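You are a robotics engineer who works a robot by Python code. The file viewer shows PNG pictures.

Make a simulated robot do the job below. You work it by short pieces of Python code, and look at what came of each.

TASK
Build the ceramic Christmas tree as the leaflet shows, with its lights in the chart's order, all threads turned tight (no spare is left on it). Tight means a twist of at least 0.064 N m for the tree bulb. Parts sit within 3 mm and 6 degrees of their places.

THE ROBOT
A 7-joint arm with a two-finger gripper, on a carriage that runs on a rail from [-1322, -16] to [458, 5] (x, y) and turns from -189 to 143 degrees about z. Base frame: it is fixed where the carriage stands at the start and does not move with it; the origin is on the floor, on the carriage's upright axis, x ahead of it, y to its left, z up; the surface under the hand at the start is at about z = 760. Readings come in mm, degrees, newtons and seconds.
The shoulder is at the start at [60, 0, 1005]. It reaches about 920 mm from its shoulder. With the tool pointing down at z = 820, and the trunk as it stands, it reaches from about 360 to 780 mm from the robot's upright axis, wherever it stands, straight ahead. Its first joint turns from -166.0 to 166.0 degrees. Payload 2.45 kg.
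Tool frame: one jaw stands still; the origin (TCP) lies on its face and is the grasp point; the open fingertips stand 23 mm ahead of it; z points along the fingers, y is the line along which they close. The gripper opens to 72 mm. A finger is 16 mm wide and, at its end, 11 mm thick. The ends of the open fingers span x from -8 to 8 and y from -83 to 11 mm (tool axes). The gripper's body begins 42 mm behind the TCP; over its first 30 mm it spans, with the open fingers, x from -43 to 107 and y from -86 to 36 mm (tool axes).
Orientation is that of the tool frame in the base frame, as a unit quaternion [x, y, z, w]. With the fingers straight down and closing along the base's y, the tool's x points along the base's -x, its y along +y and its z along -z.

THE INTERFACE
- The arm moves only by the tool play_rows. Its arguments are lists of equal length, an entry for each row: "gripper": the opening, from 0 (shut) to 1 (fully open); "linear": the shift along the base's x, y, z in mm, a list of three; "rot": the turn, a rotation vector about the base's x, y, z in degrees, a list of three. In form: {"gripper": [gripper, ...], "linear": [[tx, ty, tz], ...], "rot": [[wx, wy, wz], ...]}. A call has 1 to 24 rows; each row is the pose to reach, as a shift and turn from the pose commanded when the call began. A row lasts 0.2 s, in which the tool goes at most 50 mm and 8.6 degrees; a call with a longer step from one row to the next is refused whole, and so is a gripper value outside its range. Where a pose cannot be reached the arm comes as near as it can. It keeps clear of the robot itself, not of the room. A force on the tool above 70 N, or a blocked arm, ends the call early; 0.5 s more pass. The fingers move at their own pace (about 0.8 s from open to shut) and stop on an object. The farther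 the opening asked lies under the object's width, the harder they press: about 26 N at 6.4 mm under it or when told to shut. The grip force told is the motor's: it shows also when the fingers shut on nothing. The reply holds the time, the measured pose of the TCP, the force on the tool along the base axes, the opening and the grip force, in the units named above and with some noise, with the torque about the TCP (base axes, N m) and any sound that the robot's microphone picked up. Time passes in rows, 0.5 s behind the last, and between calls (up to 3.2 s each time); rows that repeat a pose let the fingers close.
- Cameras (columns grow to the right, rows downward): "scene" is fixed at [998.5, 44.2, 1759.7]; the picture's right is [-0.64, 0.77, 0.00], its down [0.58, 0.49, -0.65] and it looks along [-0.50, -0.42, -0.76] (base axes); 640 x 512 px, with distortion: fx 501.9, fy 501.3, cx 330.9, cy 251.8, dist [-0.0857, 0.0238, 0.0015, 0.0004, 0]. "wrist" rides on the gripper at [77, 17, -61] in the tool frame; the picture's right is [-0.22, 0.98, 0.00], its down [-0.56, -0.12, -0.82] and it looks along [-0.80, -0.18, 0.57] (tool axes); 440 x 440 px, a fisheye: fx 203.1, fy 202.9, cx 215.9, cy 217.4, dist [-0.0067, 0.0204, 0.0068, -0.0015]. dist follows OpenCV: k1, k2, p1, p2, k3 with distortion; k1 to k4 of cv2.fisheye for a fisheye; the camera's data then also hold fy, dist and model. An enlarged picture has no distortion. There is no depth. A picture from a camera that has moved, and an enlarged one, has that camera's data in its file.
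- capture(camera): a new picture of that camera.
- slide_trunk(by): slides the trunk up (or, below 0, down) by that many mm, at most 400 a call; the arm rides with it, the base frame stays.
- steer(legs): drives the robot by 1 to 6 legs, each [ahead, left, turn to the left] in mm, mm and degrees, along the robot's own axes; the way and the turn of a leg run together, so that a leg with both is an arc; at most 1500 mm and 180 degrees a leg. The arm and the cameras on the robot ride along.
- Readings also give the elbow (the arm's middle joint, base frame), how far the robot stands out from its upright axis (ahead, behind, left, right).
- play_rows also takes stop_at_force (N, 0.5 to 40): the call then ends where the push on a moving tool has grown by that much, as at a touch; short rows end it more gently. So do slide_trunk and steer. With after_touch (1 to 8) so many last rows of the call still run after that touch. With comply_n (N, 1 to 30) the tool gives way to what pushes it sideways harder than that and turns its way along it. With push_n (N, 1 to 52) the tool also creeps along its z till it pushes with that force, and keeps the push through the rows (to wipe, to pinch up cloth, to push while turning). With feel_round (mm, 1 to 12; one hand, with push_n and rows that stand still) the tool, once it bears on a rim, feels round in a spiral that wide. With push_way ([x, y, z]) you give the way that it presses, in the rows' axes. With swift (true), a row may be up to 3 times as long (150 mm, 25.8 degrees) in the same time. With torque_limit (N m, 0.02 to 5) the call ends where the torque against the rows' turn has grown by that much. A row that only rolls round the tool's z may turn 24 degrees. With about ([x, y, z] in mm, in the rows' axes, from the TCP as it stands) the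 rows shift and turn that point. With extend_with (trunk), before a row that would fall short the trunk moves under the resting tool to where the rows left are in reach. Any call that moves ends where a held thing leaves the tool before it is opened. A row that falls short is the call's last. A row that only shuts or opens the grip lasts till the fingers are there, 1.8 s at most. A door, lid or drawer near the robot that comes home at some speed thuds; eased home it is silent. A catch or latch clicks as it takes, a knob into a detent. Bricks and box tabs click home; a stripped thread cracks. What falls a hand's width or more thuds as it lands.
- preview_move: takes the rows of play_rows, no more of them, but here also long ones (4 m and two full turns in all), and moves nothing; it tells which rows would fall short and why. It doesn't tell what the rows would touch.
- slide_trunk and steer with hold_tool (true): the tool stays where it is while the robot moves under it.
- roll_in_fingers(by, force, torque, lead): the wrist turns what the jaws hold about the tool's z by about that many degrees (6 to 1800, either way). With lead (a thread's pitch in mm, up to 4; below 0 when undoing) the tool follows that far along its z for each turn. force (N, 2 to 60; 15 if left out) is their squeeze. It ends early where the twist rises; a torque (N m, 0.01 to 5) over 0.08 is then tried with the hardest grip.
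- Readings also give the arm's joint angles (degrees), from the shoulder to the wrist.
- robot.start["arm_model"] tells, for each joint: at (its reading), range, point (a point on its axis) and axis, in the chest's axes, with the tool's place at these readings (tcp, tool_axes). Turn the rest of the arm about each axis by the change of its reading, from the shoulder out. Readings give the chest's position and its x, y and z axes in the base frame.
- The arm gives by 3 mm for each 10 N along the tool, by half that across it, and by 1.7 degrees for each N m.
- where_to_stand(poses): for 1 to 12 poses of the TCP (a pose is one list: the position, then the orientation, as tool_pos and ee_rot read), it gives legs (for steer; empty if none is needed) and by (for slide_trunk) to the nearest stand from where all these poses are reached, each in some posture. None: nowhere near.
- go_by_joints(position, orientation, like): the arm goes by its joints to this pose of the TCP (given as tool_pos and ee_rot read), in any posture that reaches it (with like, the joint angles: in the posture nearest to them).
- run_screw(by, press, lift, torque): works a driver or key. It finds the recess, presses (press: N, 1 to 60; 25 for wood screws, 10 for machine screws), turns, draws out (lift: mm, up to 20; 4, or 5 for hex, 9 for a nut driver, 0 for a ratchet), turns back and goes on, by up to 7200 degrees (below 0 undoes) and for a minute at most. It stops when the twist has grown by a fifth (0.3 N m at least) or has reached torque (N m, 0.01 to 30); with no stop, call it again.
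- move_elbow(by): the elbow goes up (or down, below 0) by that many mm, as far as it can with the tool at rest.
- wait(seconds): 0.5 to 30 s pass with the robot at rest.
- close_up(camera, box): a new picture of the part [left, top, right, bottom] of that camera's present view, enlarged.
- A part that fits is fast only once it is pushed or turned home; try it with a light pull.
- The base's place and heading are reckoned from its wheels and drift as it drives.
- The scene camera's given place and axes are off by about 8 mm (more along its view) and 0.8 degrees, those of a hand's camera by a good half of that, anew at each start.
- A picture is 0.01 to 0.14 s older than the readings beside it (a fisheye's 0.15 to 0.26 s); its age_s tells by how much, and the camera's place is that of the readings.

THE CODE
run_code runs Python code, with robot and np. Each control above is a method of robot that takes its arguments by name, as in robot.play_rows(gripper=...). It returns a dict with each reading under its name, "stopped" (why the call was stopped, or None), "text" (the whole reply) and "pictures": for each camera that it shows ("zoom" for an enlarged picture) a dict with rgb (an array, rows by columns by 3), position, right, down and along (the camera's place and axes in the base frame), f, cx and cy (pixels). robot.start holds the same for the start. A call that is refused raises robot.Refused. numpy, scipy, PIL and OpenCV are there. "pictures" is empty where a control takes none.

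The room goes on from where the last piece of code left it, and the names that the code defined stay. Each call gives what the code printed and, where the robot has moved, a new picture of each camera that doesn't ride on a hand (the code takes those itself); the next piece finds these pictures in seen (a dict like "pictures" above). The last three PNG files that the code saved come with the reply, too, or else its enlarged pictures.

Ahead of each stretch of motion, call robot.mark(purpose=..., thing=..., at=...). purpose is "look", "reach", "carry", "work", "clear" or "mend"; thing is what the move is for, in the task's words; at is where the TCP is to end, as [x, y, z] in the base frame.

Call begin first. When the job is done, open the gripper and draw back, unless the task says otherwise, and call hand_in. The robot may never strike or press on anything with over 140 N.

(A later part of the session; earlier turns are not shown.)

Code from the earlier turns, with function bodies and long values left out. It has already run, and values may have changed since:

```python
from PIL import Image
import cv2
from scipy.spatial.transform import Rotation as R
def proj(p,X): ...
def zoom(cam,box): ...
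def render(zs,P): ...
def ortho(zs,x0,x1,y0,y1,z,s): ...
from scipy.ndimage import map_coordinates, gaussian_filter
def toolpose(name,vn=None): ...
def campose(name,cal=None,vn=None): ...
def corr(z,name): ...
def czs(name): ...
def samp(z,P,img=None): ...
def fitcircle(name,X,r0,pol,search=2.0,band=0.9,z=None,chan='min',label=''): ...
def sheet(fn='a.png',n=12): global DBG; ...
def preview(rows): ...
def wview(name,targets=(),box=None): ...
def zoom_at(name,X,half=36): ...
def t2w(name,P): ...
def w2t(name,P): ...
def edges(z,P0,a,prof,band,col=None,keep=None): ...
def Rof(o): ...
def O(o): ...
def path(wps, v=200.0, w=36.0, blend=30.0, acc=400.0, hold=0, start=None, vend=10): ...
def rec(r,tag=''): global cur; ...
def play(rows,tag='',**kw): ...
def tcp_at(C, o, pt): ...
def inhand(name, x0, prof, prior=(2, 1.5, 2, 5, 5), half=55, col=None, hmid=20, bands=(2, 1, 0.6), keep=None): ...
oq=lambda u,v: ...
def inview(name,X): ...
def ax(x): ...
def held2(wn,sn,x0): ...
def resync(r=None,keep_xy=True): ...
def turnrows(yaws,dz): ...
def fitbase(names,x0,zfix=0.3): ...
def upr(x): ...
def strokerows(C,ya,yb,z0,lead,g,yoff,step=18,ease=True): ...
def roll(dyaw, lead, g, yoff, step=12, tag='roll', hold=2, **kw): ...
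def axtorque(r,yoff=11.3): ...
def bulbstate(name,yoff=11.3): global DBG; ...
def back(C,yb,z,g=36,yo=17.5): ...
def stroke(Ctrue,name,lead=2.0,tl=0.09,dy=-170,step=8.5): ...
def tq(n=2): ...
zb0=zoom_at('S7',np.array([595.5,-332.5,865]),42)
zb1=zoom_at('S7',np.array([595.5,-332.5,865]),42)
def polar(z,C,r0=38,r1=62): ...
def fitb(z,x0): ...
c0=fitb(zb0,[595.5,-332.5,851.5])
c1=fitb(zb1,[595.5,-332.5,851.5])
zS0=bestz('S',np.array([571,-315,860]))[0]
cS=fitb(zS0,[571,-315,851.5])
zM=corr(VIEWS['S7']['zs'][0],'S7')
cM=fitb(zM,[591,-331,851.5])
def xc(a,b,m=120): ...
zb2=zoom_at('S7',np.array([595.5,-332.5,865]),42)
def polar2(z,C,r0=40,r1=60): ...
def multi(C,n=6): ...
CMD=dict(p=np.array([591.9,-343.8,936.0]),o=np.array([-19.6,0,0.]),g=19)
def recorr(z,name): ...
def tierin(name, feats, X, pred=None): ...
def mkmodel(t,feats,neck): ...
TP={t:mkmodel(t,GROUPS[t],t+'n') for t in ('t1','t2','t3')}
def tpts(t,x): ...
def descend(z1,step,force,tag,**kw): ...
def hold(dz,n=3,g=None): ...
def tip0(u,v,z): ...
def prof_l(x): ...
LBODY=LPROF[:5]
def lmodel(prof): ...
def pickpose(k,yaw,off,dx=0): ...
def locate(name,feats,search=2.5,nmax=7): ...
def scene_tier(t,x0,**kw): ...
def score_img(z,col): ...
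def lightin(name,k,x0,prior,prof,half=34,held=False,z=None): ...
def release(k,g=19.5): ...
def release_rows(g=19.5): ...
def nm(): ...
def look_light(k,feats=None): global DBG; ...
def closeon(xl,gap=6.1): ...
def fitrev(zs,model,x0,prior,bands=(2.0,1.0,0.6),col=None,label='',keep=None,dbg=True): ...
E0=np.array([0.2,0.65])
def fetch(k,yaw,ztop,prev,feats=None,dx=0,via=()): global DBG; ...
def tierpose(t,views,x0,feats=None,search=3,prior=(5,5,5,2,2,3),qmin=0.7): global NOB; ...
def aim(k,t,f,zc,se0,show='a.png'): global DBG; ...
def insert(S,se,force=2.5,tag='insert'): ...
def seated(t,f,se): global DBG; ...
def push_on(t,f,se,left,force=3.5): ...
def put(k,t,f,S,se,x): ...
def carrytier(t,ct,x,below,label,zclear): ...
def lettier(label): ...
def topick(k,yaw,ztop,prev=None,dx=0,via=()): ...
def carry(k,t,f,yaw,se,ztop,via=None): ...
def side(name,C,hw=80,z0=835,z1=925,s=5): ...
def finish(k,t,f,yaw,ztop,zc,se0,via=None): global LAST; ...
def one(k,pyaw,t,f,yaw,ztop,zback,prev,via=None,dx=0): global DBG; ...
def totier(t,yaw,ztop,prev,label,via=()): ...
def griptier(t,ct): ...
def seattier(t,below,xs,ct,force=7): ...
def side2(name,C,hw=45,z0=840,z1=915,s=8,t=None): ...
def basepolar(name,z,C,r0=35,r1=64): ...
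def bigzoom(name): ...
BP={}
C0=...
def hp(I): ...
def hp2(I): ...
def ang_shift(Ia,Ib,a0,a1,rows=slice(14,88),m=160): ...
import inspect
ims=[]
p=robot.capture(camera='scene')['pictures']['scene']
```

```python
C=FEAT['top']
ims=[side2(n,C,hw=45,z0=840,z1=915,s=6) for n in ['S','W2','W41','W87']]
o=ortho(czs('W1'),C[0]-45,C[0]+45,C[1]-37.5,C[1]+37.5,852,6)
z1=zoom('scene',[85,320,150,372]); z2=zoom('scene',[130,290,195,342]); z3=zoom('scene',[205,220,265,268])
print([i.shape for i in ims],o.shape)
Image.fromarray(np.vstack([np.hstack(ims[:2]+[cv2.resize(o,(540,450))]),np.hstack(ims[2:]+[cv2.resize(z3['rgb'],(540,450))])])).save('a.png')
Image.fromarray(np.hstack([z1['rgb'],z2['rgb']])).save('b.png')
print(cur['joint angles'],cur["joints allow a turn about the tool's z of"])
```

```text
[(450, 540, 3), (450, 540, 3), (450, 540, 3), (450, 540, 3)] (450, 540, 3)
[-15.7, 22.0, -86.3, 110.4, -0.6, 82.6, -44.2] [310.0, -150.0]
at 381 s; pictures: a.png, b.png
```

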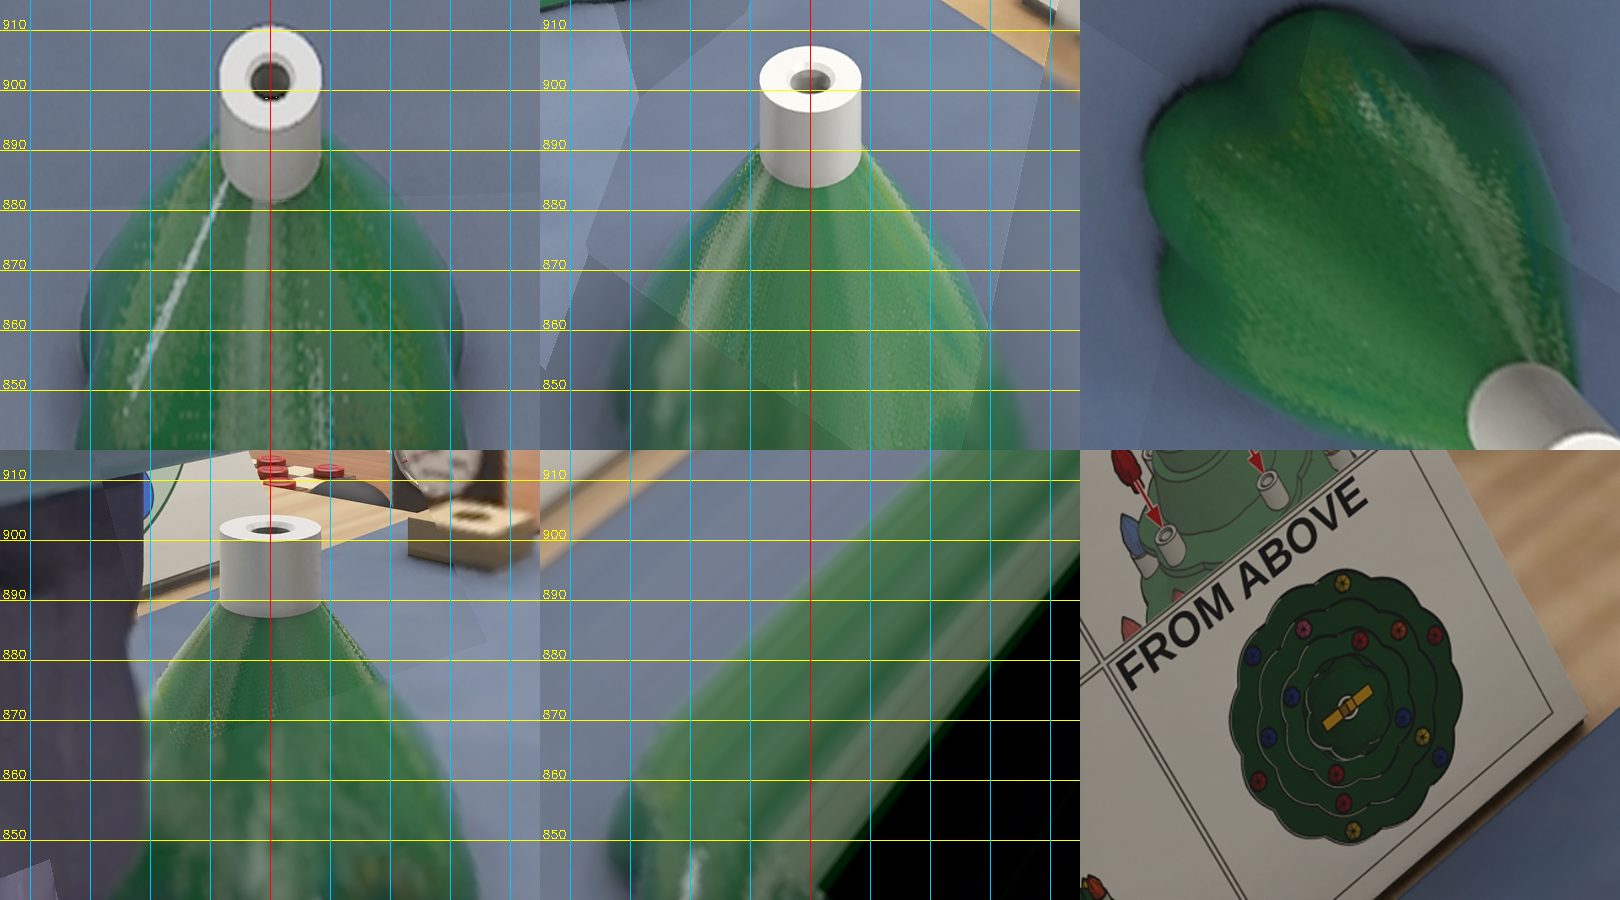

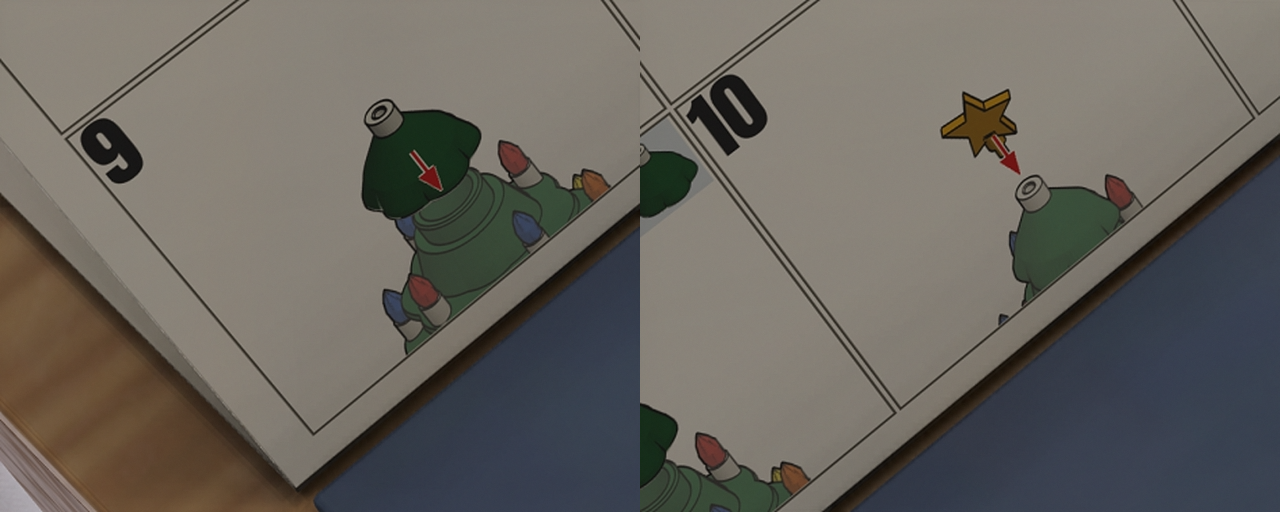

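```python
P=CMD['p'].copy(); y0=CMD['o'][0]; yaw=135; c=FEAT['top']
T=tcp_at([c[0],c[1],c[2]],yaw,[0,-17,-13.5])-np.r_[E0,0]
T[2]=915.7
print(T)
Pr=release_rows()[-1]; zt=1066
u=(T-P)[:2]; u/=np.linalg.norm(u)
wps=[(np.r_[Pr[:2],zt],y0,None,110),(np.r_[P[:2]+u*110,zt-4],y0+6,None),(T+[0,0,62],yaw,35),(T+[0,0,22],yaw,None,75),(T,yaw,None,45)]
rows=path(wps,blend=[15,45,26,5],hold=2,start=dict(p=Pr[:3],o=Pr[3:6],g=Pr[6]))
rows[np.linalg.norm(rows[:,:2]-P[:2],axis=1)>70,6]=35
pv=preview(rows)['text']; assert 'every row' in pv
robot.mark(purpose='clear',thing='blue light',at=(P+[0,0,28]).round(1).tolist())
play(release_rows(),'let go')
robot.mark(purpose='reach',thing='top piece',at=tcp_at(c,yaw,[0,-8.5,12.3]).round(1).tolist())
r=play(rows,'to top')
name=nm(); p=wview(name); DBG=[]
z=zoom_at(name,c,45); m=fitcircle(name,c,8.5,-1,search=3,chan='min',z=z,label='top'); 
print(m and (m['c'].round(2),m['r'],m['q'],w2t(name,m['c']).round(2)))
Image.fromarray(np.hstack([cv2.resize(p['rgb'],(512,512)),cv2.resize(z['rgb'],(512,512)),cv2.resize(DBG[-1],(512,512))])).save('a.png'); DBG=[]
```

```text
[ 340.12399958 -468.11353602  915.7       ]
18 rows; every row is in reach
[let go] t 382.5 pos [571.7, -297.0, 1021.9] o [121.69   0.09   0.31] F [-0.4, 0.7, 0.1] M [0.0, 0.01, -0.01] w 19.1 0.1 q [-16  22 -86 110  -1  83 -44] 
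     cmd [ 571.1 -297.5 1022.5] [122.   0.   0.] err [ 0.6  0.5 -0.6]
[to top] t 386.2 pos [337.8, -468.6, 915.2] o [134.82   0.23   0.34] F [0.2, -0.4, 0.5] M [0.01, 0.01, 0.01] w 35.2 0.1 q [ 48  34 -59 105  14  70 -94] 
     > mean force: [0.3, -0.44, 0.13]
     cmd [ 340.1 -468.1  915.7] [135.   0.   0.] err [-2.3 -0.5 -0.5]
W108 camtool [ 339.1 -466.9  915.2] 134.76 read [ 337.8 -468.6  915.2] 134.82
(array([ 327.13, -479.73,  902.18]), np.float64(8.476336449520637), np.float64(1.0), array([ -0.57, -16.42,  13.12]))
at 386 s; pictures: scene, a.png
```

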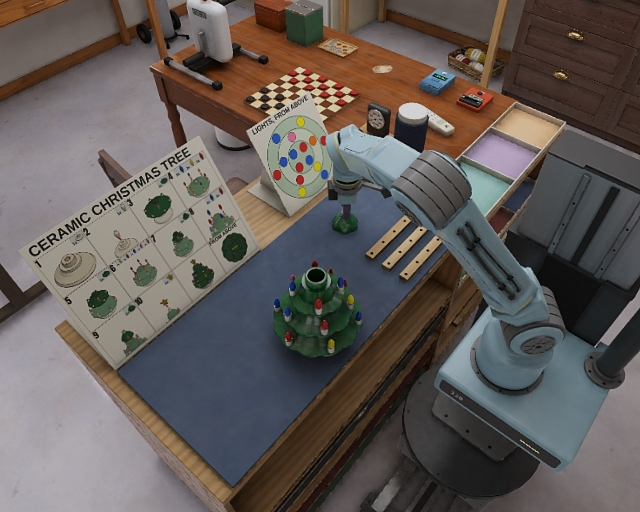

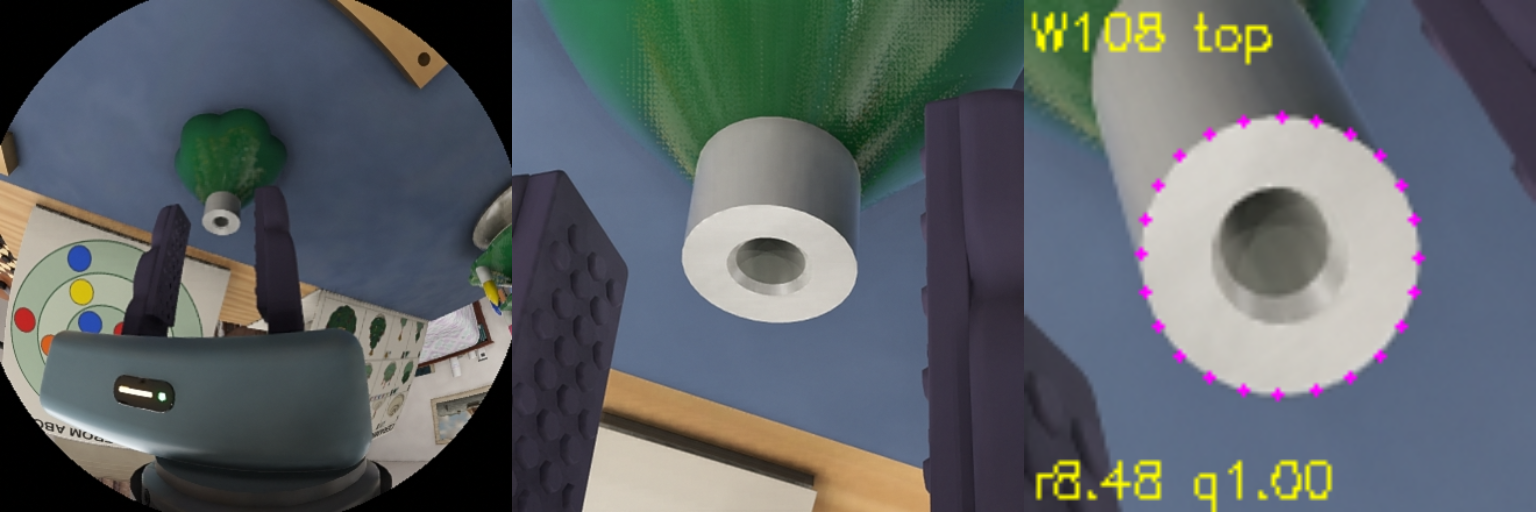

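```python
c0=m['c'].copy()
z=zoom_at(name,np.r_[c0[:2],860],70)
ims=[]
for zz in (849,853):
    s=7; im=ortho([z],c0[0]-48,c0[0]+48,c0[1]-48,c0[1]+48,zz,s).copy()
    im=(255*(im/255.)**0.7).astype(np.uint8)
    cc=(48*s,48*s)
    for r_ in (30,33,36): cv2.circle(im,cc,r_*s,(255,255,0),1)
    for a in range(0,360,10):
        e=(int(cc[0]+44*s*np.cos(np.radians(a))),int(cc[1]-44*s*np.sin(np.radians(a))))
        b=(int(cc[0]+38*s*np.cos(np.radians(a))),int(cc[1]-38*s*np.sin(np.radians(a))))
        cv2.line(im,b,e,(255,0,0),1); cv2.putText(im,str(a),e,0,.4,(255,255,255),1)
    ims.append(im)
Image.fromarray(np.hstack(ims)).save('a.png')
```

```text
at 386 s; pictures: a.png
```

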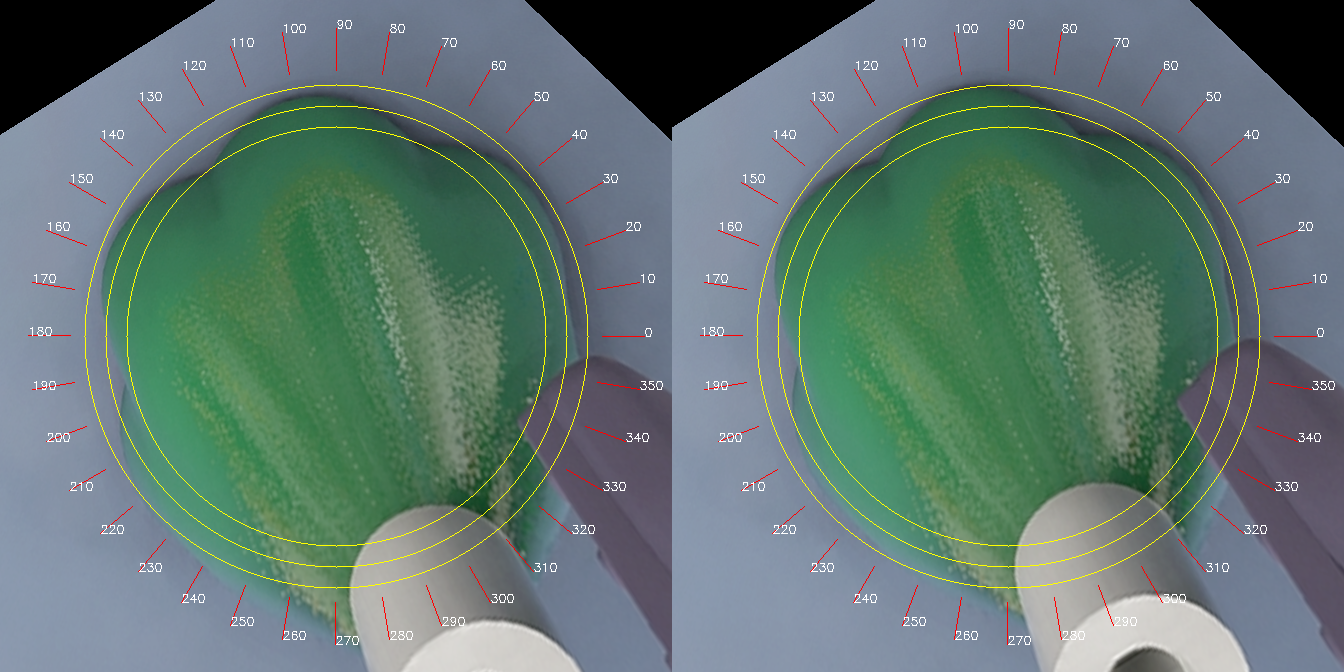

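```python
ct0=w2t(name,c0); Rt=Rof(CMD['o']); d=Rt@np.array([ct0[0],ct0[1]+8.5,ct0[2]-12.4]); P=CMD['p'].copy(); o=CMD['o'].copy()
r=play([np.r_[P+d*0.35,o,24],np.r_[P+d*0.8,o,24],np.r_[P+d,o,24]]+[np.r_[P+d,o,9.5]]*3,'grip top')
def topin(name,guess):
    X=t2w(name,guess)[0]; z=zoom_at(name,X,40); tp,Rt=toolpose(name)
    def mod(x):
        a=np.array([x[3],x[4],57.3]); a/=np.linalg.norm(a); return tp+Rt@x[:3],Rt@a,[(0,8.5),(12.5,8.5)]
    mm=fitcircle(name,X,3.2,1,search=1.5,chan='mean',z=z,label='hole')
    m2=fitcircle(name,X,8.5,-1,search=2,chan='min',z=z,label='top')
    for q in (mm,m2): print(q and (w2t(name,q['c']).round(2),round(q['r'],2),round(q['q'],2)))
    return z,m2
name=nm(); p=wview(name); DBG=[]
z,m2=topin(name,[0,-8.4,12.4])
Image.fromarray(np.hstack([cv2.resize(p['rgb'],(512,512)),cv2.resize(z['rgb'],(512,512)),cv2.resize(DBG[-1],(512,512))])).save('a.png'); DBG=[]
```

```text
[grip top] t 388.0 pos [334.8, -474.3, 914.6] o [134.82   0.23   0.34] F [-0.1, -0.3, -0.4] M [-0.02, -0.01, 0.0] w 15.8 19.1 q [ 50  35 -58 104  14  71 -95] 
     > mean force: [-0.38, -0.41, 0.23]
     cmd [ 334.9 -474.1  915. ] [135.   0.   0.] err [-0.1 -0.2 -0.4]
W109 camtool [ 335.5 -474.6  915.6] 134.74 read [ 334.8 -474.3  914.6] 134.82
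(array([ 1.31, -7.95, 12.4 ]), np.float64(3.38), np.float64(0.68))
(array([ 0.48, -8.13, 12.4 ]), np.float64(8.51), np.float64(0.78))
at 388 s; pictures: scene, a.png
```

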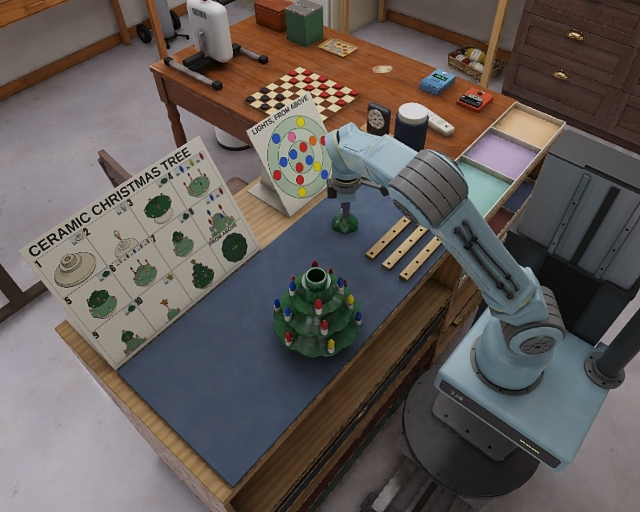

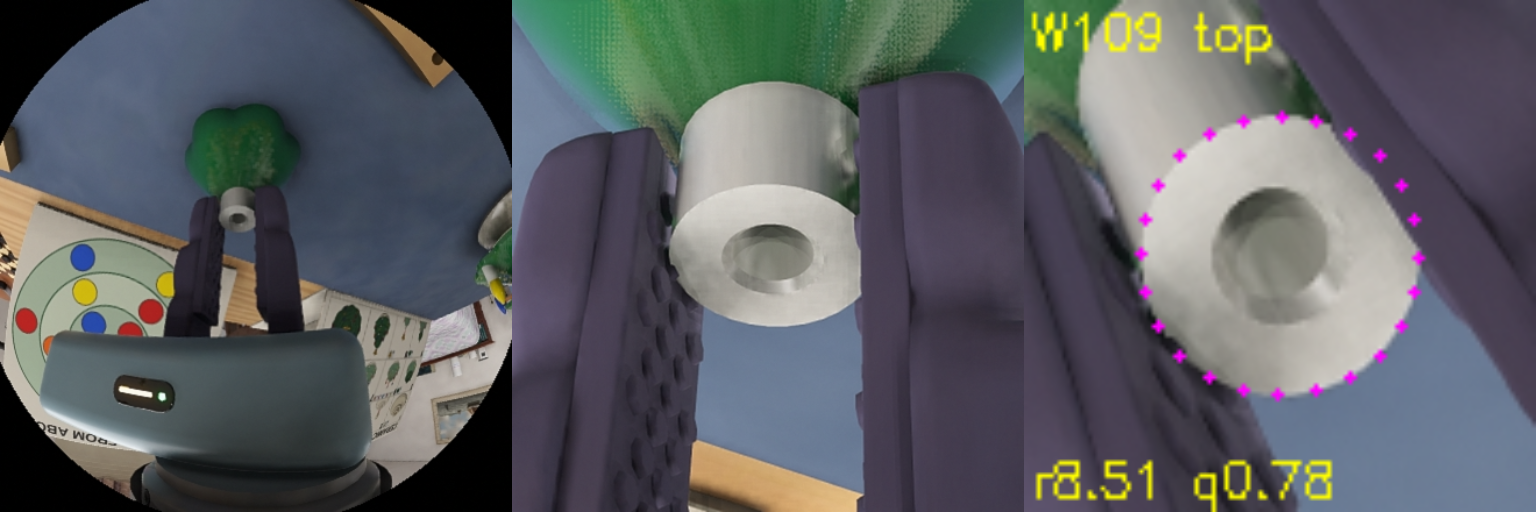

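```python
ct=w2t(name,m2['c'])
x3=scene_tier('t3',TP['t3'],feats=['t3n'],prior=(2,2,.1,.1,.1,.1)); DBG=[]
assert np.abs(x3[:2]-TP['t3'][:2]).max()<2
TP['t3']=x3
yaw=159; b=TP['t3']
Th=tcp_at([b[0],b[1],b[2]+35.1+54.2+8],yaw,ct)-np.r_[E0,0]; P=CMD['p'].copy()
u=(Th-P)[:2]; u/=np.linalg.norm(u); zt=Th[2]+14
rows=path([(P+[0,0,22],None,None,70),(np.r_[P[:2]+u*25,1030],138,None,150),(np.r_[P[:2]+u*150,zt],150,None,170),(np.r_[Th[:2],zt],yaw,None,140),(Th,yaw,None,45)],blend=[8,45,45,8],hold=2)
pv=preview(rows)['text']; assert 'every row' in pv
print(np.c_[rows[:,:4],np.linalg.norm(rows[:,:2]-Th[:2],axis=1)].round(0))
robot.mark(purpose='carry',thing='top piece',at=(Th-[0,0,24]).round(1).tolist())
r=play(rows,'carry top')
name=nm(); p=wview(name); DBG=[]
z,m2=topin(name,ct)
VIEWS['S9']['zs']=[]; zs=zoom_at('S9',np.array([595,-332,1040]),50)
Image.fromarray(np.hstack([cv2.resize(p['rgb'],(640,640)),cv2.resize(zs['rgb'],(800,640))])).save('a.png'); DBG=[]
```

```text
t3 pose [ 594.78 -332.17  994.94   -0.04    0.07    1.16] sd [0.15 0.15 0.1  0.1  0.1  0.1 ] ['t3n'] maxres 0.1
19 rows; every row is in reach
[[ 335. -474.  925.  135.  302.]
 [ 336. -473.  943.  135.  300.]
 [ 343. -470.  971.  136.  293.]
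 [ 350. -466.  999.  137.  285.]
 [ 362. -459. 1026.  139.  271.]
 [ 381. -448. 1049.  141.  249.]
 [ 404. -435. 1069.  143.  223.]
 [ 428. -422. 1088.  146.  195.]
 [ 452. -408. 1105.  148.  168.]
 [ 477. -394. 1115.  151.  139.]
 [ 501. -380. 1119.  152.  111.]
 [ 525. -367. 1119.  154.   84.]
 [ 549. -353. 1119.  156.   56.]
 [ 573. -340. 1119.  157.   29.]
 [ 591. -329. 1119.  159.    8.]
 [ 598. -325. 1111.  159.    0.]
 [ 598. -325. 1105.  159.    0.]
 [ 598. -325. 1105.  159.    0.]
 [ 598. -325. 1105.  159.    0.]]
[carry top] t 392.0 pos [596.8, -324.1, 1103.9] o [158.68   0.3    0.29] F [-0.2, 0.0, -1.1] M [0.01, 0.03, -0.03] w 15.8 19.2 q [  3  14 -59  92 -18  98 -72] 
     > mean force: [0.24, 0.04, -0.84]
     cmd [ 597.9 -325.4 1104.6] [159.   0.   0.] err [-1.1  1.3 -0.7]
W110 camtool [ 597.4 -324.2 1104. ] 158.69 read [ 596.8 -324.1 1103.9] 158.68
(array([ 1.25, -7.85, 12.4 ]), np.float64(3.34), np.float64(1.0))
(array([ 0.41, -8.07, 12.4 ]), np.float64(8.52), np.float64(0.67))
at 392 s; pictures: scene, a.png
```

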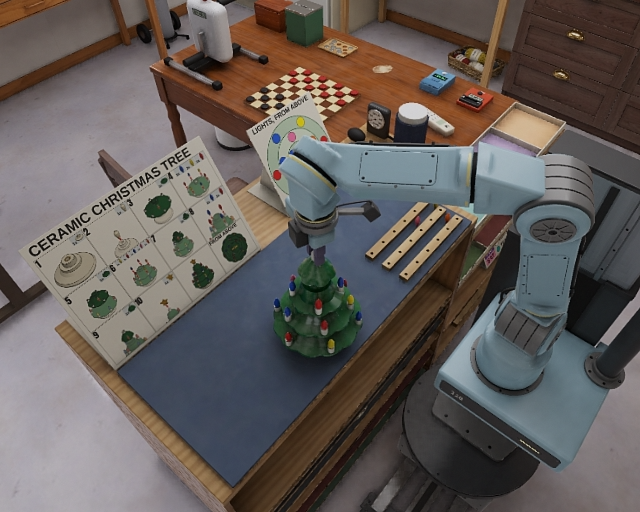

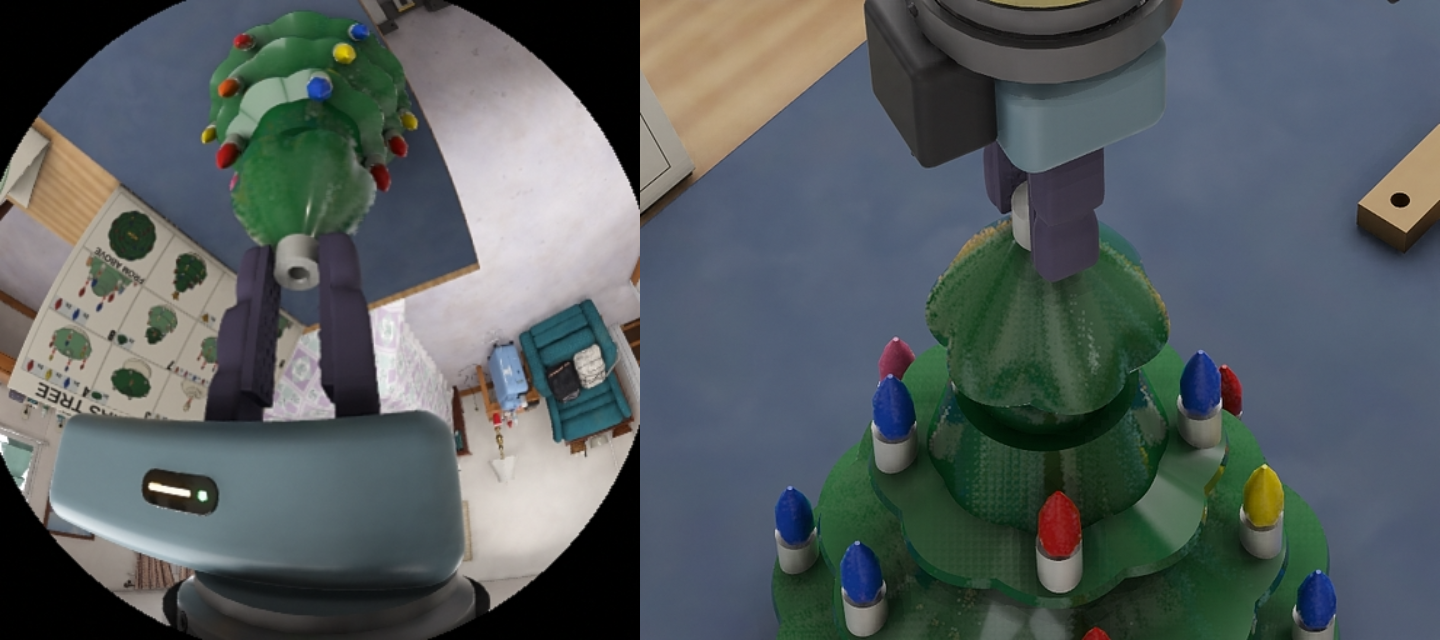

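```python
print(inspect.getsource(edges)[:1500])
cols={'t3a':'blue','t3d':'red','t3b':'red','t2a':'yellow','t2c':'orange','t1a':'blue','t1f':'red'}
tp,Rt=toolpose(name); offs={}
DBG=[]
for f,col in cols.items():
    S=tpts(f[:2],TP[f[:2]])[f]
    z=zoom_at(name,S+[0,0,12],32)
    def mod(x): return np.array([x[0],x[1],x[2]+24.0]),np.array([0,0,-1.]),LBODY
    try:
        x,md,n=fitrev([z],mod,S,[2,2,0.2],bands=(2.2,1.2,.7),col=col,label=f)
        offs[f]=(x-S); print(f,(x-S).round(2),round(md,2),n)
    except Exception as e: print(f,e)
sheet('a.png',n=4)
print('collar world',t2w(name,ct),'axis',Rt[:,2].round(4),'bottom',t2w(name,ct+[0,0,54]))
```

```text
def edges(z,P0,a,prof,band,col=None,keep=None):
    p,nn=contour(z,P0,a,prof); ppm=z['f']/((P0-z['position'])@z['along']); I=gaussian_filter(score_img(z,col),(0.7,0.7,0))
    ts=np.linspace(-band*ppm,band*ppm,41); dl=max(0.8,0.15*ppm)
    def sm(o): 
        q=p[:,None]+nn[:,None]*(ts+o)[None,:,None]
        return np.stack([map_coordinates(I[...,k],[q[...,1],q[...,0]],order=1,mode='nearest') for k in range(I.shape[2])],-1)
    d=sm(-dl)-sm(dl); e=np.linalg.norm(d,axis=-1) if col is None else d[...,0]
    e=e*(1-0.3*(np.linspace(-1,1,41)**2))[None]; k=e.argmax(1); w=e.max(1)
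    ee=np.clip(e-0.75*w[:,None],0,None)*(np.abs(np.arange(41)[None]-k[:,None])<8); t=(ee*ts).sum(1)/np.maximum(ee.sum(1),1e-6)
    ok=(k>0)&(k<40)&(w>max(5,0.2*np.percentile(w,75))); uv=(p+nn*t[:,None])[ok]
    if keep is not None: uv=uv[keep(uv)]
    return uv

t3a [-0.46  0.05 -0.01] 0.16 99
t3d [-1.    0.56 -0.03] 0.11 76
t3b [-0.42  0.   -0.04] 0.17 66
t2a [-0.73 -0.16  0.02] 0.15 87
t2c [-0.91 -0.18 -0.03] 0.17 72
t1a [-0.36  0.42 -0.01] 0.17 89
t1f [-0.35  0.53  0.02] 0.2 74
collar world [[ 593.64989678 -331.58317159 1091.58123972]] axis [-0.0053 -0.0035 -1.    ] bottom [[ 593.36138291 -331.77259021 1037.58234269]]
at 392 s; pictures: a.png
```

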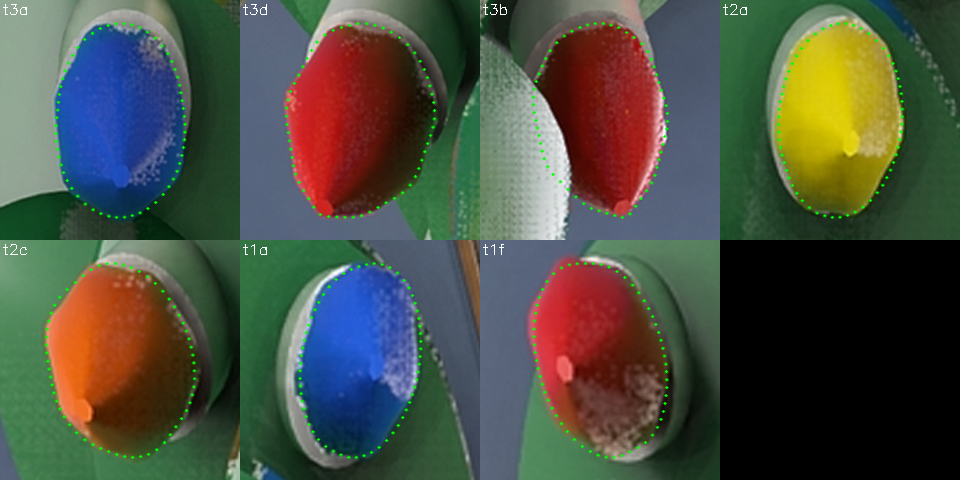

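```python
P=CMD['p'].copy(); P[:2]+=[0.9,-0.35]; drop=23.6
zs=list(P[2]-np.array([1.5,3.5,6,8.5]))+list(P[2]-np.arange(11.5,drop+0.5,3.5))+[P[2]-drop-1.2,P[2]-drop-2.6,P[2]-drop-3.8]
r=play([np.r_[P[:2],z,CMD['o'],CMD['g']] for z in zs],'seat top',stop_at_force=6)
if r['stopped']: CMD['p'][2]=r['tool_pos'][2]-0.5
name=nm(); p=wview(name); DBG=[]
z,m2=topin(name,ct); print('collar world',t2w(name,ct))
VIEWS['S9']['zs']=[]; zs=zoom_at('S9',np.array([595,-332,1030]),50)
Image.fromarray(np.hstack([cv2.resize(p['rgb'],(640,640)),cv2.resize(zs['rgb'],(800,640))])).save('a.png'); DBG=[]
```

```text
[seat top] t 394.9 pos [599.5, -326.3, 1081.1] o [158.68   0.3    0.29] F [0.9, -0.3, 0.9] M [-0.02, 0.01, -0.01] w 15.8 18.8 q [  3  14 -59  95 -15  93 -71] STOP: stopped in row 11: the force on the tool changed by as much as was asked; the commanded pose now lies on the row's line, as far along as the tool got
     > stopped in row 11: the force on the tool changed by as much as was asked; the commanded pose now lies on the row's line, as far along as the tool got
     cmd [ 598.8 -325.8 1077.2] [159.   0.   0.] err [ 0.7 -0.5  3.9]
W111 camtool [ 598.  -325.  1080.4] 158.73 read [ 599.5 -326.3 1081.1] 158.68
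(array([ 1.22, -7.88, 12.4 ]), np.float64(3.34), np.float64(1.0))
(array([ 0.36, -8.09, 12.4 ]), np.float64(8.51), np.float64(0.67))
collar world [[ 595.30920336 -333.10131971 1068.40650249]]
at 395 s; pictures: scene, a.png
```

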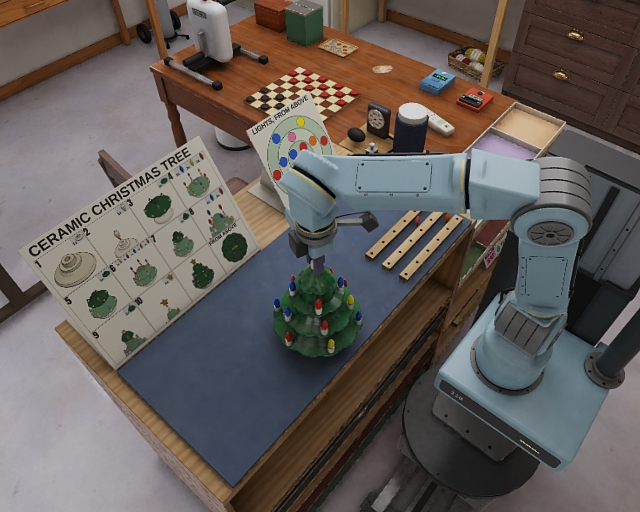

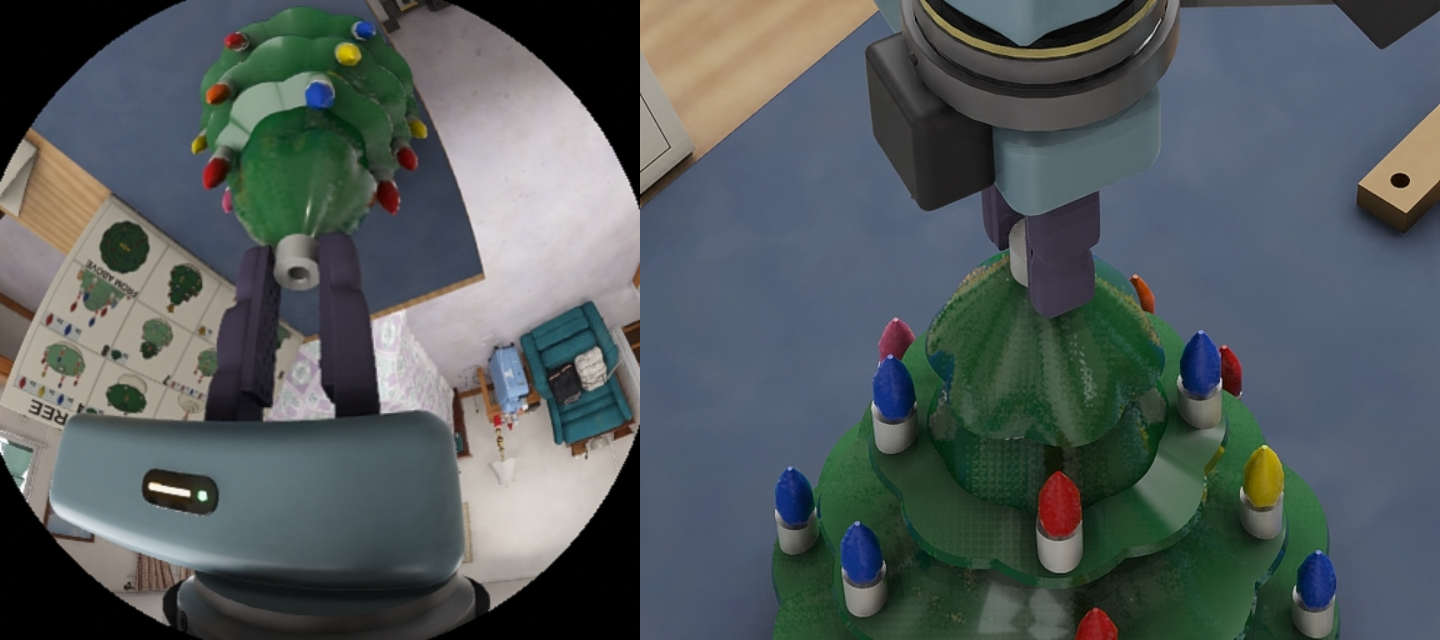

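```python
Cs=np.array([139.5,-455,878.])
names=[n for n in VIEWS if VIEWS[n]['kind']=='wrist' and inview(n,Cs) and np.linalg.norm(campose(n)[0]-Cs)<330]
print([(n,campose(n)[0].round(0).tolist()) for n in names])
ims=[]
for n in ['S']+names[:9]:
    im=side2(n,Cs,hw=30,z0=842,z1=910,s=6,t=np.array([1.,0,0])); cv2.putText(im,n,(200,20),0,.7,(255,255,255),2); ims.append(im)
DBG=ims; sheet('a.png',n=5)
```

```text
[('W2', [190.0, -378.0, 1014.0]), ('W3', [189.0, -379.0, 949.0]), ('W28', [307.0, -294.0, 943.0]), ('W29', [298.0, -295.0, 945.0]), ('W44', [306.0, -245.0, 944.0]), ('W45', [297.0, -248.0, 944.0]), ('W48', [261.0, -294.0, 943.0]), ('W49', [253.0, -294.0, 944.0]), ('W66', [364.0, -265.0, 942.0]), ('W67', [357.0, -265.0, 942.0]), ('W70', [356.0, -322.0, 941.0]), ('W71', [347.0, -326.0, 941.0]), ('W91', [219.0, -315.0, 942.0]), ('W92', [213.0, -317.0, 942.0]), ('W95', [196.0, -243.0, 943.0]), ('W96', [189.0, -246.0, 945.0]), ('W100', [128.0, -346.0, 935.0]), ('W101', [120.0, -346.0, 936.0])]
at 395 s; pictures: a.png
```

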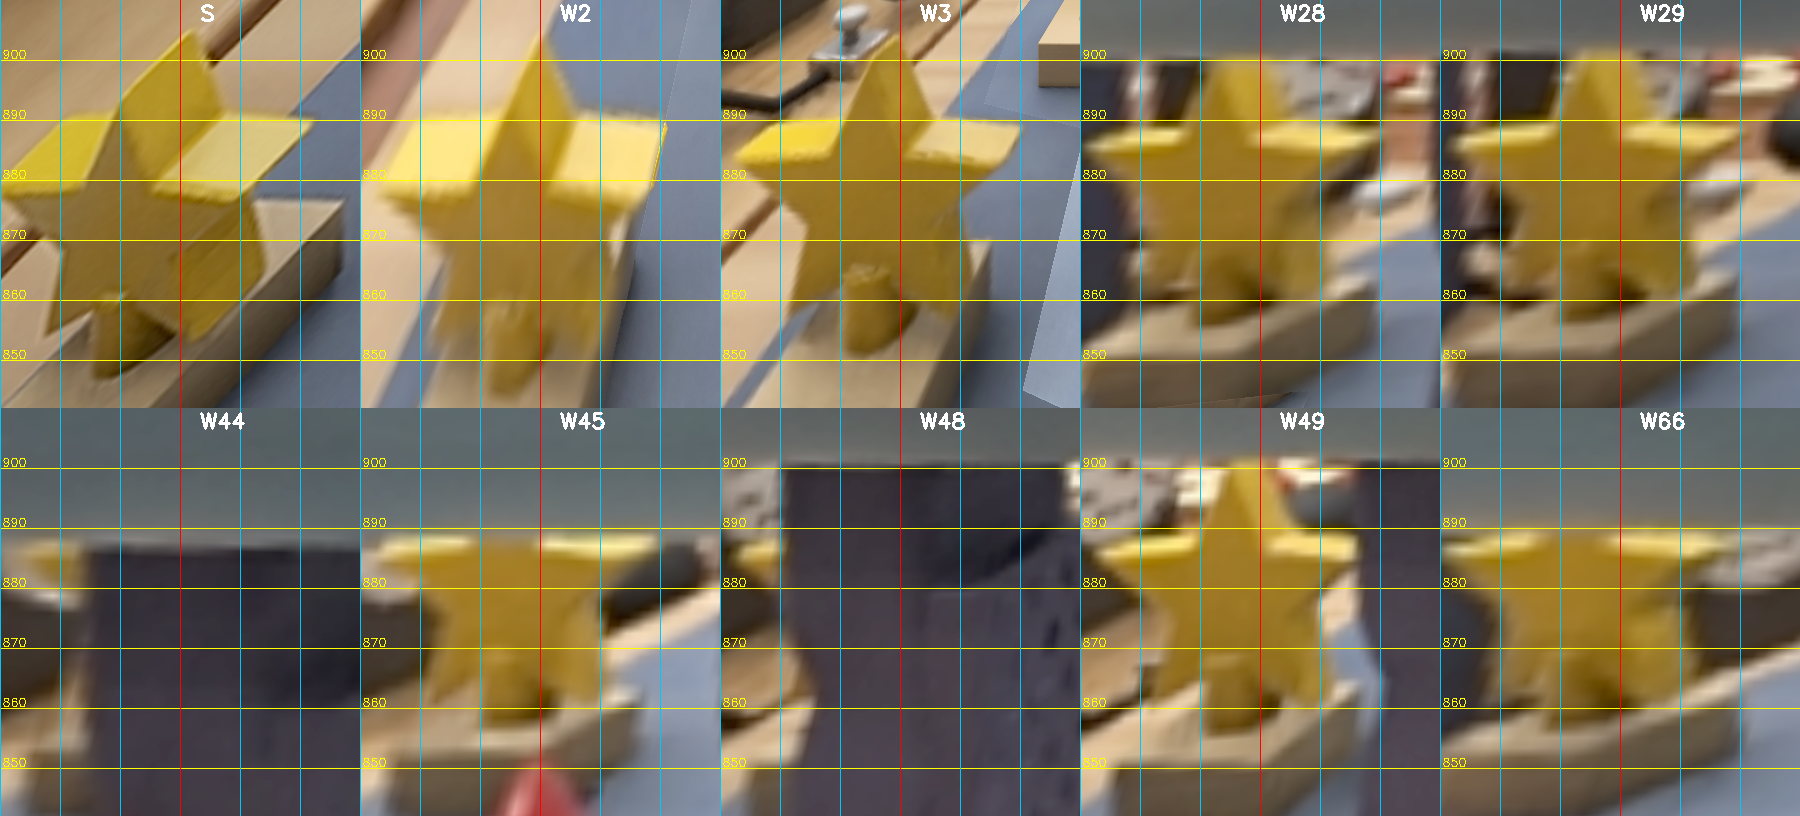

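```python
from scipy.optimize import minimize
def starpts(x):
    # x: cx,cy,cz,yaw,Ro,Ri,th,(lean in plane, lean out of plane)
    an=np.radians(90+36*np.arange(10)); r=np.where(np.arange(10)%2==0,x[4],x[5])
    L=np.array([[np.c_[r*np.cos(an),np.full(10,s*x[6]/2),r*np.sin(an)]] for s in (1,-1)])[:,0]
    Rm=R.from_euler('z',x[3],degrees=True).as_matrix()
    if len(x)>7: Rm=Rm@R.from_euler('yx',x[7:9],degrees=True).as_matrix()
    return x[:3]+L@Rm.T
def patch(name,C,hw=32,n=400):
    # virtual pinhole picture looking at C
    p=corr(VIEWS[name]['pic'],name); o=p['position']; a=(C-o)/np.linalg.norm(C-o); rt=np.cross(a,[0,0,1.]); rt/=np.linalg.norm(rt); dn=np.cross(a,rt)
    A,B=np.meshgrid(np.linspace(-hw,hw,n),np.linspace(-hw,hw,n)); Pp=C+A[...,None]*rt+B[...,None]*dn
    im=render(czs(name),Pp) if VIEWS[name]['zs'] else np.zeros((n,n,3),np.uint8); base=samp(p,Pp).astype(np.uint8); m=im.sum(2)==0; im[m]=base[m]
    D=np.linalg.norm(C-o)
    def pr(X):
        X=np.asarray(X)-o; k=D/(X@a); return np.stack([(X@rt*k+hw),(X@dn*k+hw)],-1)*(n-1)/(2*hw)
    return dict(im=im,pr=pr,o=o,name=name)
def drawstar(pa,x,col=(0,255,255)):
    im=(255*(pa['im']/255.)**0.75).astype(np.uint8).copy(); S=starpts(x); q=pa['pr'](S)
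    for s in (0,1):
        for i in range(10): cv2.circle(im,tuple((q[s,i]*16).astype(int)),30,(255,0,0) if s==0 else (0,0,255),-1,cv2.LINE_AA,4)
    cv2.putText(im,pa['name'],(3,16),0,.6,(255,255,255),2); return im
xs0=np.array([135.5,-452.5,879,0,22,10,8.])
PA=[patch(n,xs0[:3]) for n in ['S','W1','W2','W3','W91','W100','W101','W49']]
DBG=[drawstar(pa,xs0) for pa in PA]; sheet('a.png',n=4)
```

```text
at 395 s; pictures: a.png
```

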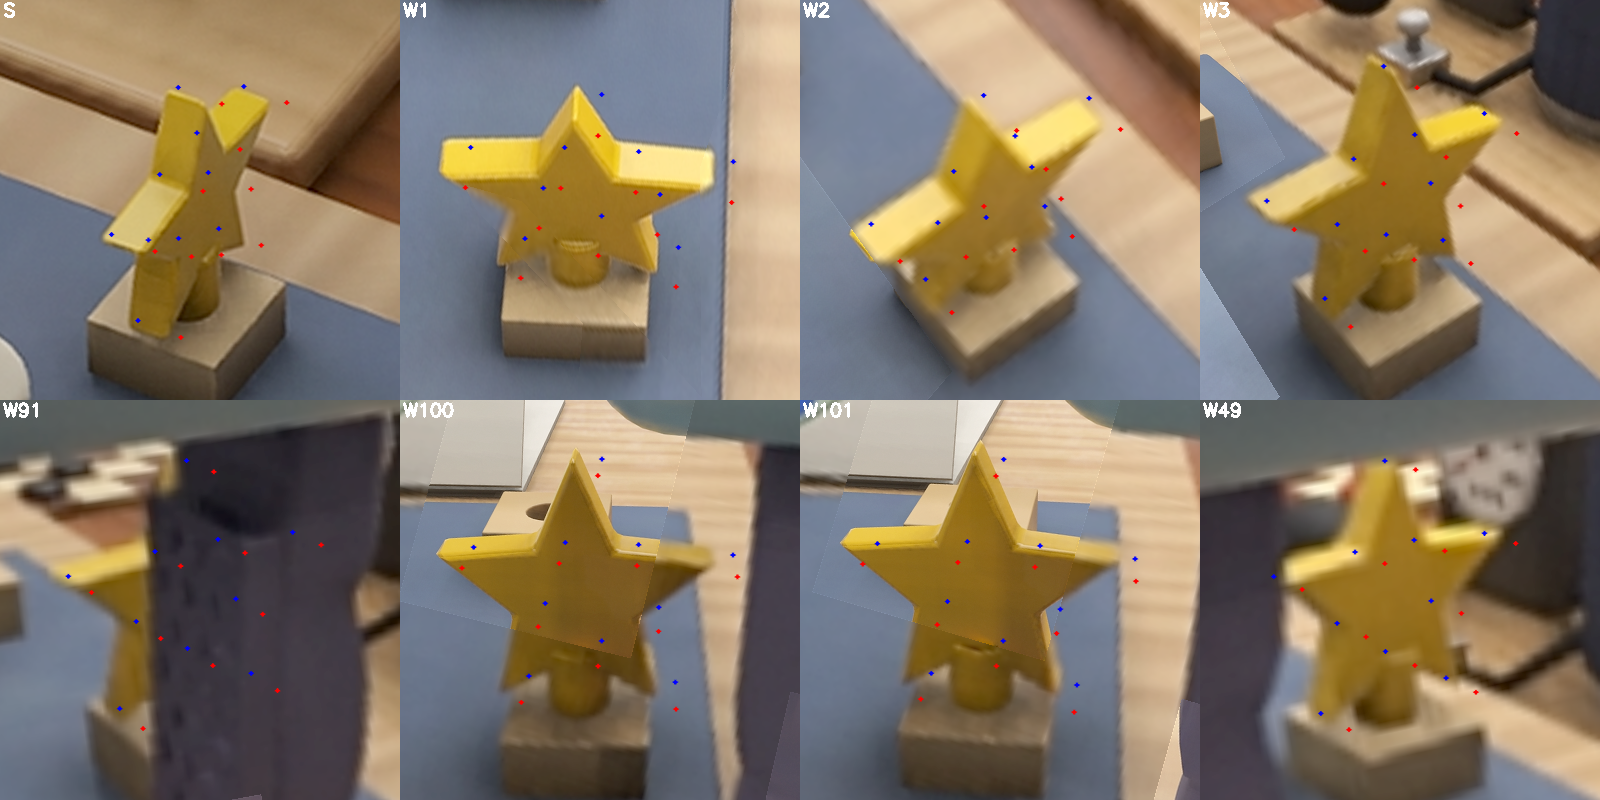

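```python
def yel(im):
    f=im.astype(np.float32); s=(np.minimum(f[...,0],f[...,1]*1.25)-f[...,2])/(f[...,0]+8)
    return np.clip((s-0.52)/0.2,0,1)
def starmask(pa,x,n=400,collar=(5,859.5),ss=2):
    q=pa['pr'](starpts(x)); m=np.zeros((n*ss,n*ss),np.uint8); k=lambda p:(((p+0.5)*ss-0.5)*16).round().astype(np.int32)
    for s in (0,1): cv2.fillPoly(m,[k(q[s])],255,cv2.LINE_AA,4)
    for i in range(10): j=(i+1)%10; cv2.fillConvexPoly(m,k(np.array([q[0,i],q[0,j],q[1,j],q[1,i]])),255,cv2.LINE_AA,4)
    if collar:
        an=np.linspace(0,6.283,24); Rm=R.from_euler('z',x[3],degrees=True).as_matrix()
        if len(x)>7: Rm=Rm@R.from_euler('yx',x[7:9],degrees=True).as_matrix()
        pts=np.vstack([x[:3]+np.c_[collar[0]*np.cos(an),collar[0]*np.sin(an),0*an+h]@Rm.T for h in (-collar[1],-11)])
        cv2.fillConvexPoly(m,cv2.convexHull(k(pa['pr'](pts))),255,cv2.LINE_AA,4)
    return cv2.resize(m,(n,n),interpolation=cv2.INTER_AREA).astype(np.float32)/255
PB=[pa for pa in PA if pa['name'] in ('S','W1','W3','W100','W101')]
for pa in PB: pa['y']=yel(pa['im'])
def ff(v,sg):
    x=v[:9]; return np.concatenate([gaussian_filter(starmask(pa,x,collar=(v[9],v[10]))-pa['y'],sg)[::3,::3].ravel() for pa in PB]+[x[7:9]*0.5])
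def numfit(f,v,steps,it=8):
    for _ in range(it):
        r0=f(v); J=np.stack([(f(v+np.eye(len(v))[i]*steps[i])-f(v-np.eye(len(v))[i]*steps[i]))/(2*steps[i]) for i in range(len(v))],1)
        dv=-np.linalg.lstsq(J,r0,rcond=None)[0]; v=v+np.clip(dv,-8*steps,8*steps)
        if np.abs(dv/steps).max()<0.1: break
    return v,np.sqrt((f(v)**2).mean())
v=np.r_[139.3,-453.5,879,0,22.5,10,7,0,0,5,19.5]; st=np.array([.25,.25,.25,.7,.25,.25,.25,.7,.7,.25,.25])
for sg in (6,2): v,e=numfit(lambda v:ff(v,sg),v,st,5); print(v.round(2),e)
SV=v.copy()
DBG=[drawstar(pa,v[:9]) for pa in PB]+[np.dstack([pa['y']*255,starmask(pa,v[:9],collar=v[9:])*255,pa['y']*0]).astype(np.uint8) for pa in PB]; sheet('a.png',n=5)
```

```text
[ 139.28 -452.2   881.84    2.39   21.      8.34    5.41   -0.46    0.55    3.5    21.34] 0.14128242928442336
[ 139.17 -452.25  881.84    1.98   21.1     9.03    5.7    -0.27    0.62    3.86   21.43] 0.16785100889207252
Traceback (most recent call last):
  File "code125", line 27, in <module>
    DBG=[drawstar(pa,v[:9]) for pa in PB]+[np.dstack([pa['y']*255,starmask(pa,v[:9],collar=v[9:])*255,pa['y']*0]).astype(np.uint8) for pa in PB]; sheet('a.png',n=5)
                                                                  ~~~~~~~~^^^^^^^^^^^^^^^^^^^^^^^
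  File "code125", line 8, in starmask
    if collar:
       ^^^^^^
ValueError: The truth value of an array with more than one element is ambiguous. Use a.any() or a.all()
at 395 s; pictures: none, as the robot has not moved
```

```python
def yel(im):
    f=gaussian_filter(im.astype(np.float32),(1,1,0)); s=(f[...,1]-f[...,2])/(f[...,1]+8)
    return np.clip((s-0.33)/0.16,0,1)
for pa in PB: pa['y']=yel(pa['im'])
v=SV.copy(); v[9]=4.8
for sg in (3,1.5): v,e=numfit(lambda v:ff(v,sg),v,st,5); print(v.round(2),e)
SV=v.copy()
DBG=[drawstar(pa,v[:9]) for pa in PB]+[np.dstack([pa['y']*255,starmask(pa,v[:9],collar=tuple(v[9:]))*255,pa['y']*0]).astype(np.uint8) for pa in PB]; sheet('a.png',n=5)
```

```text
[ 138.92 -452.55  881.41    0.84   21.96    9.77    6.95   -0.04    0.48    5.17   21.46] 0.1367960840726923
[ 138.93 -452.58  881.41    0.64   21.96    9.81    6.89    0.08    0.52    5.16   21.45] 0.14966254871849416
at 395 s; pictures: a.png
```

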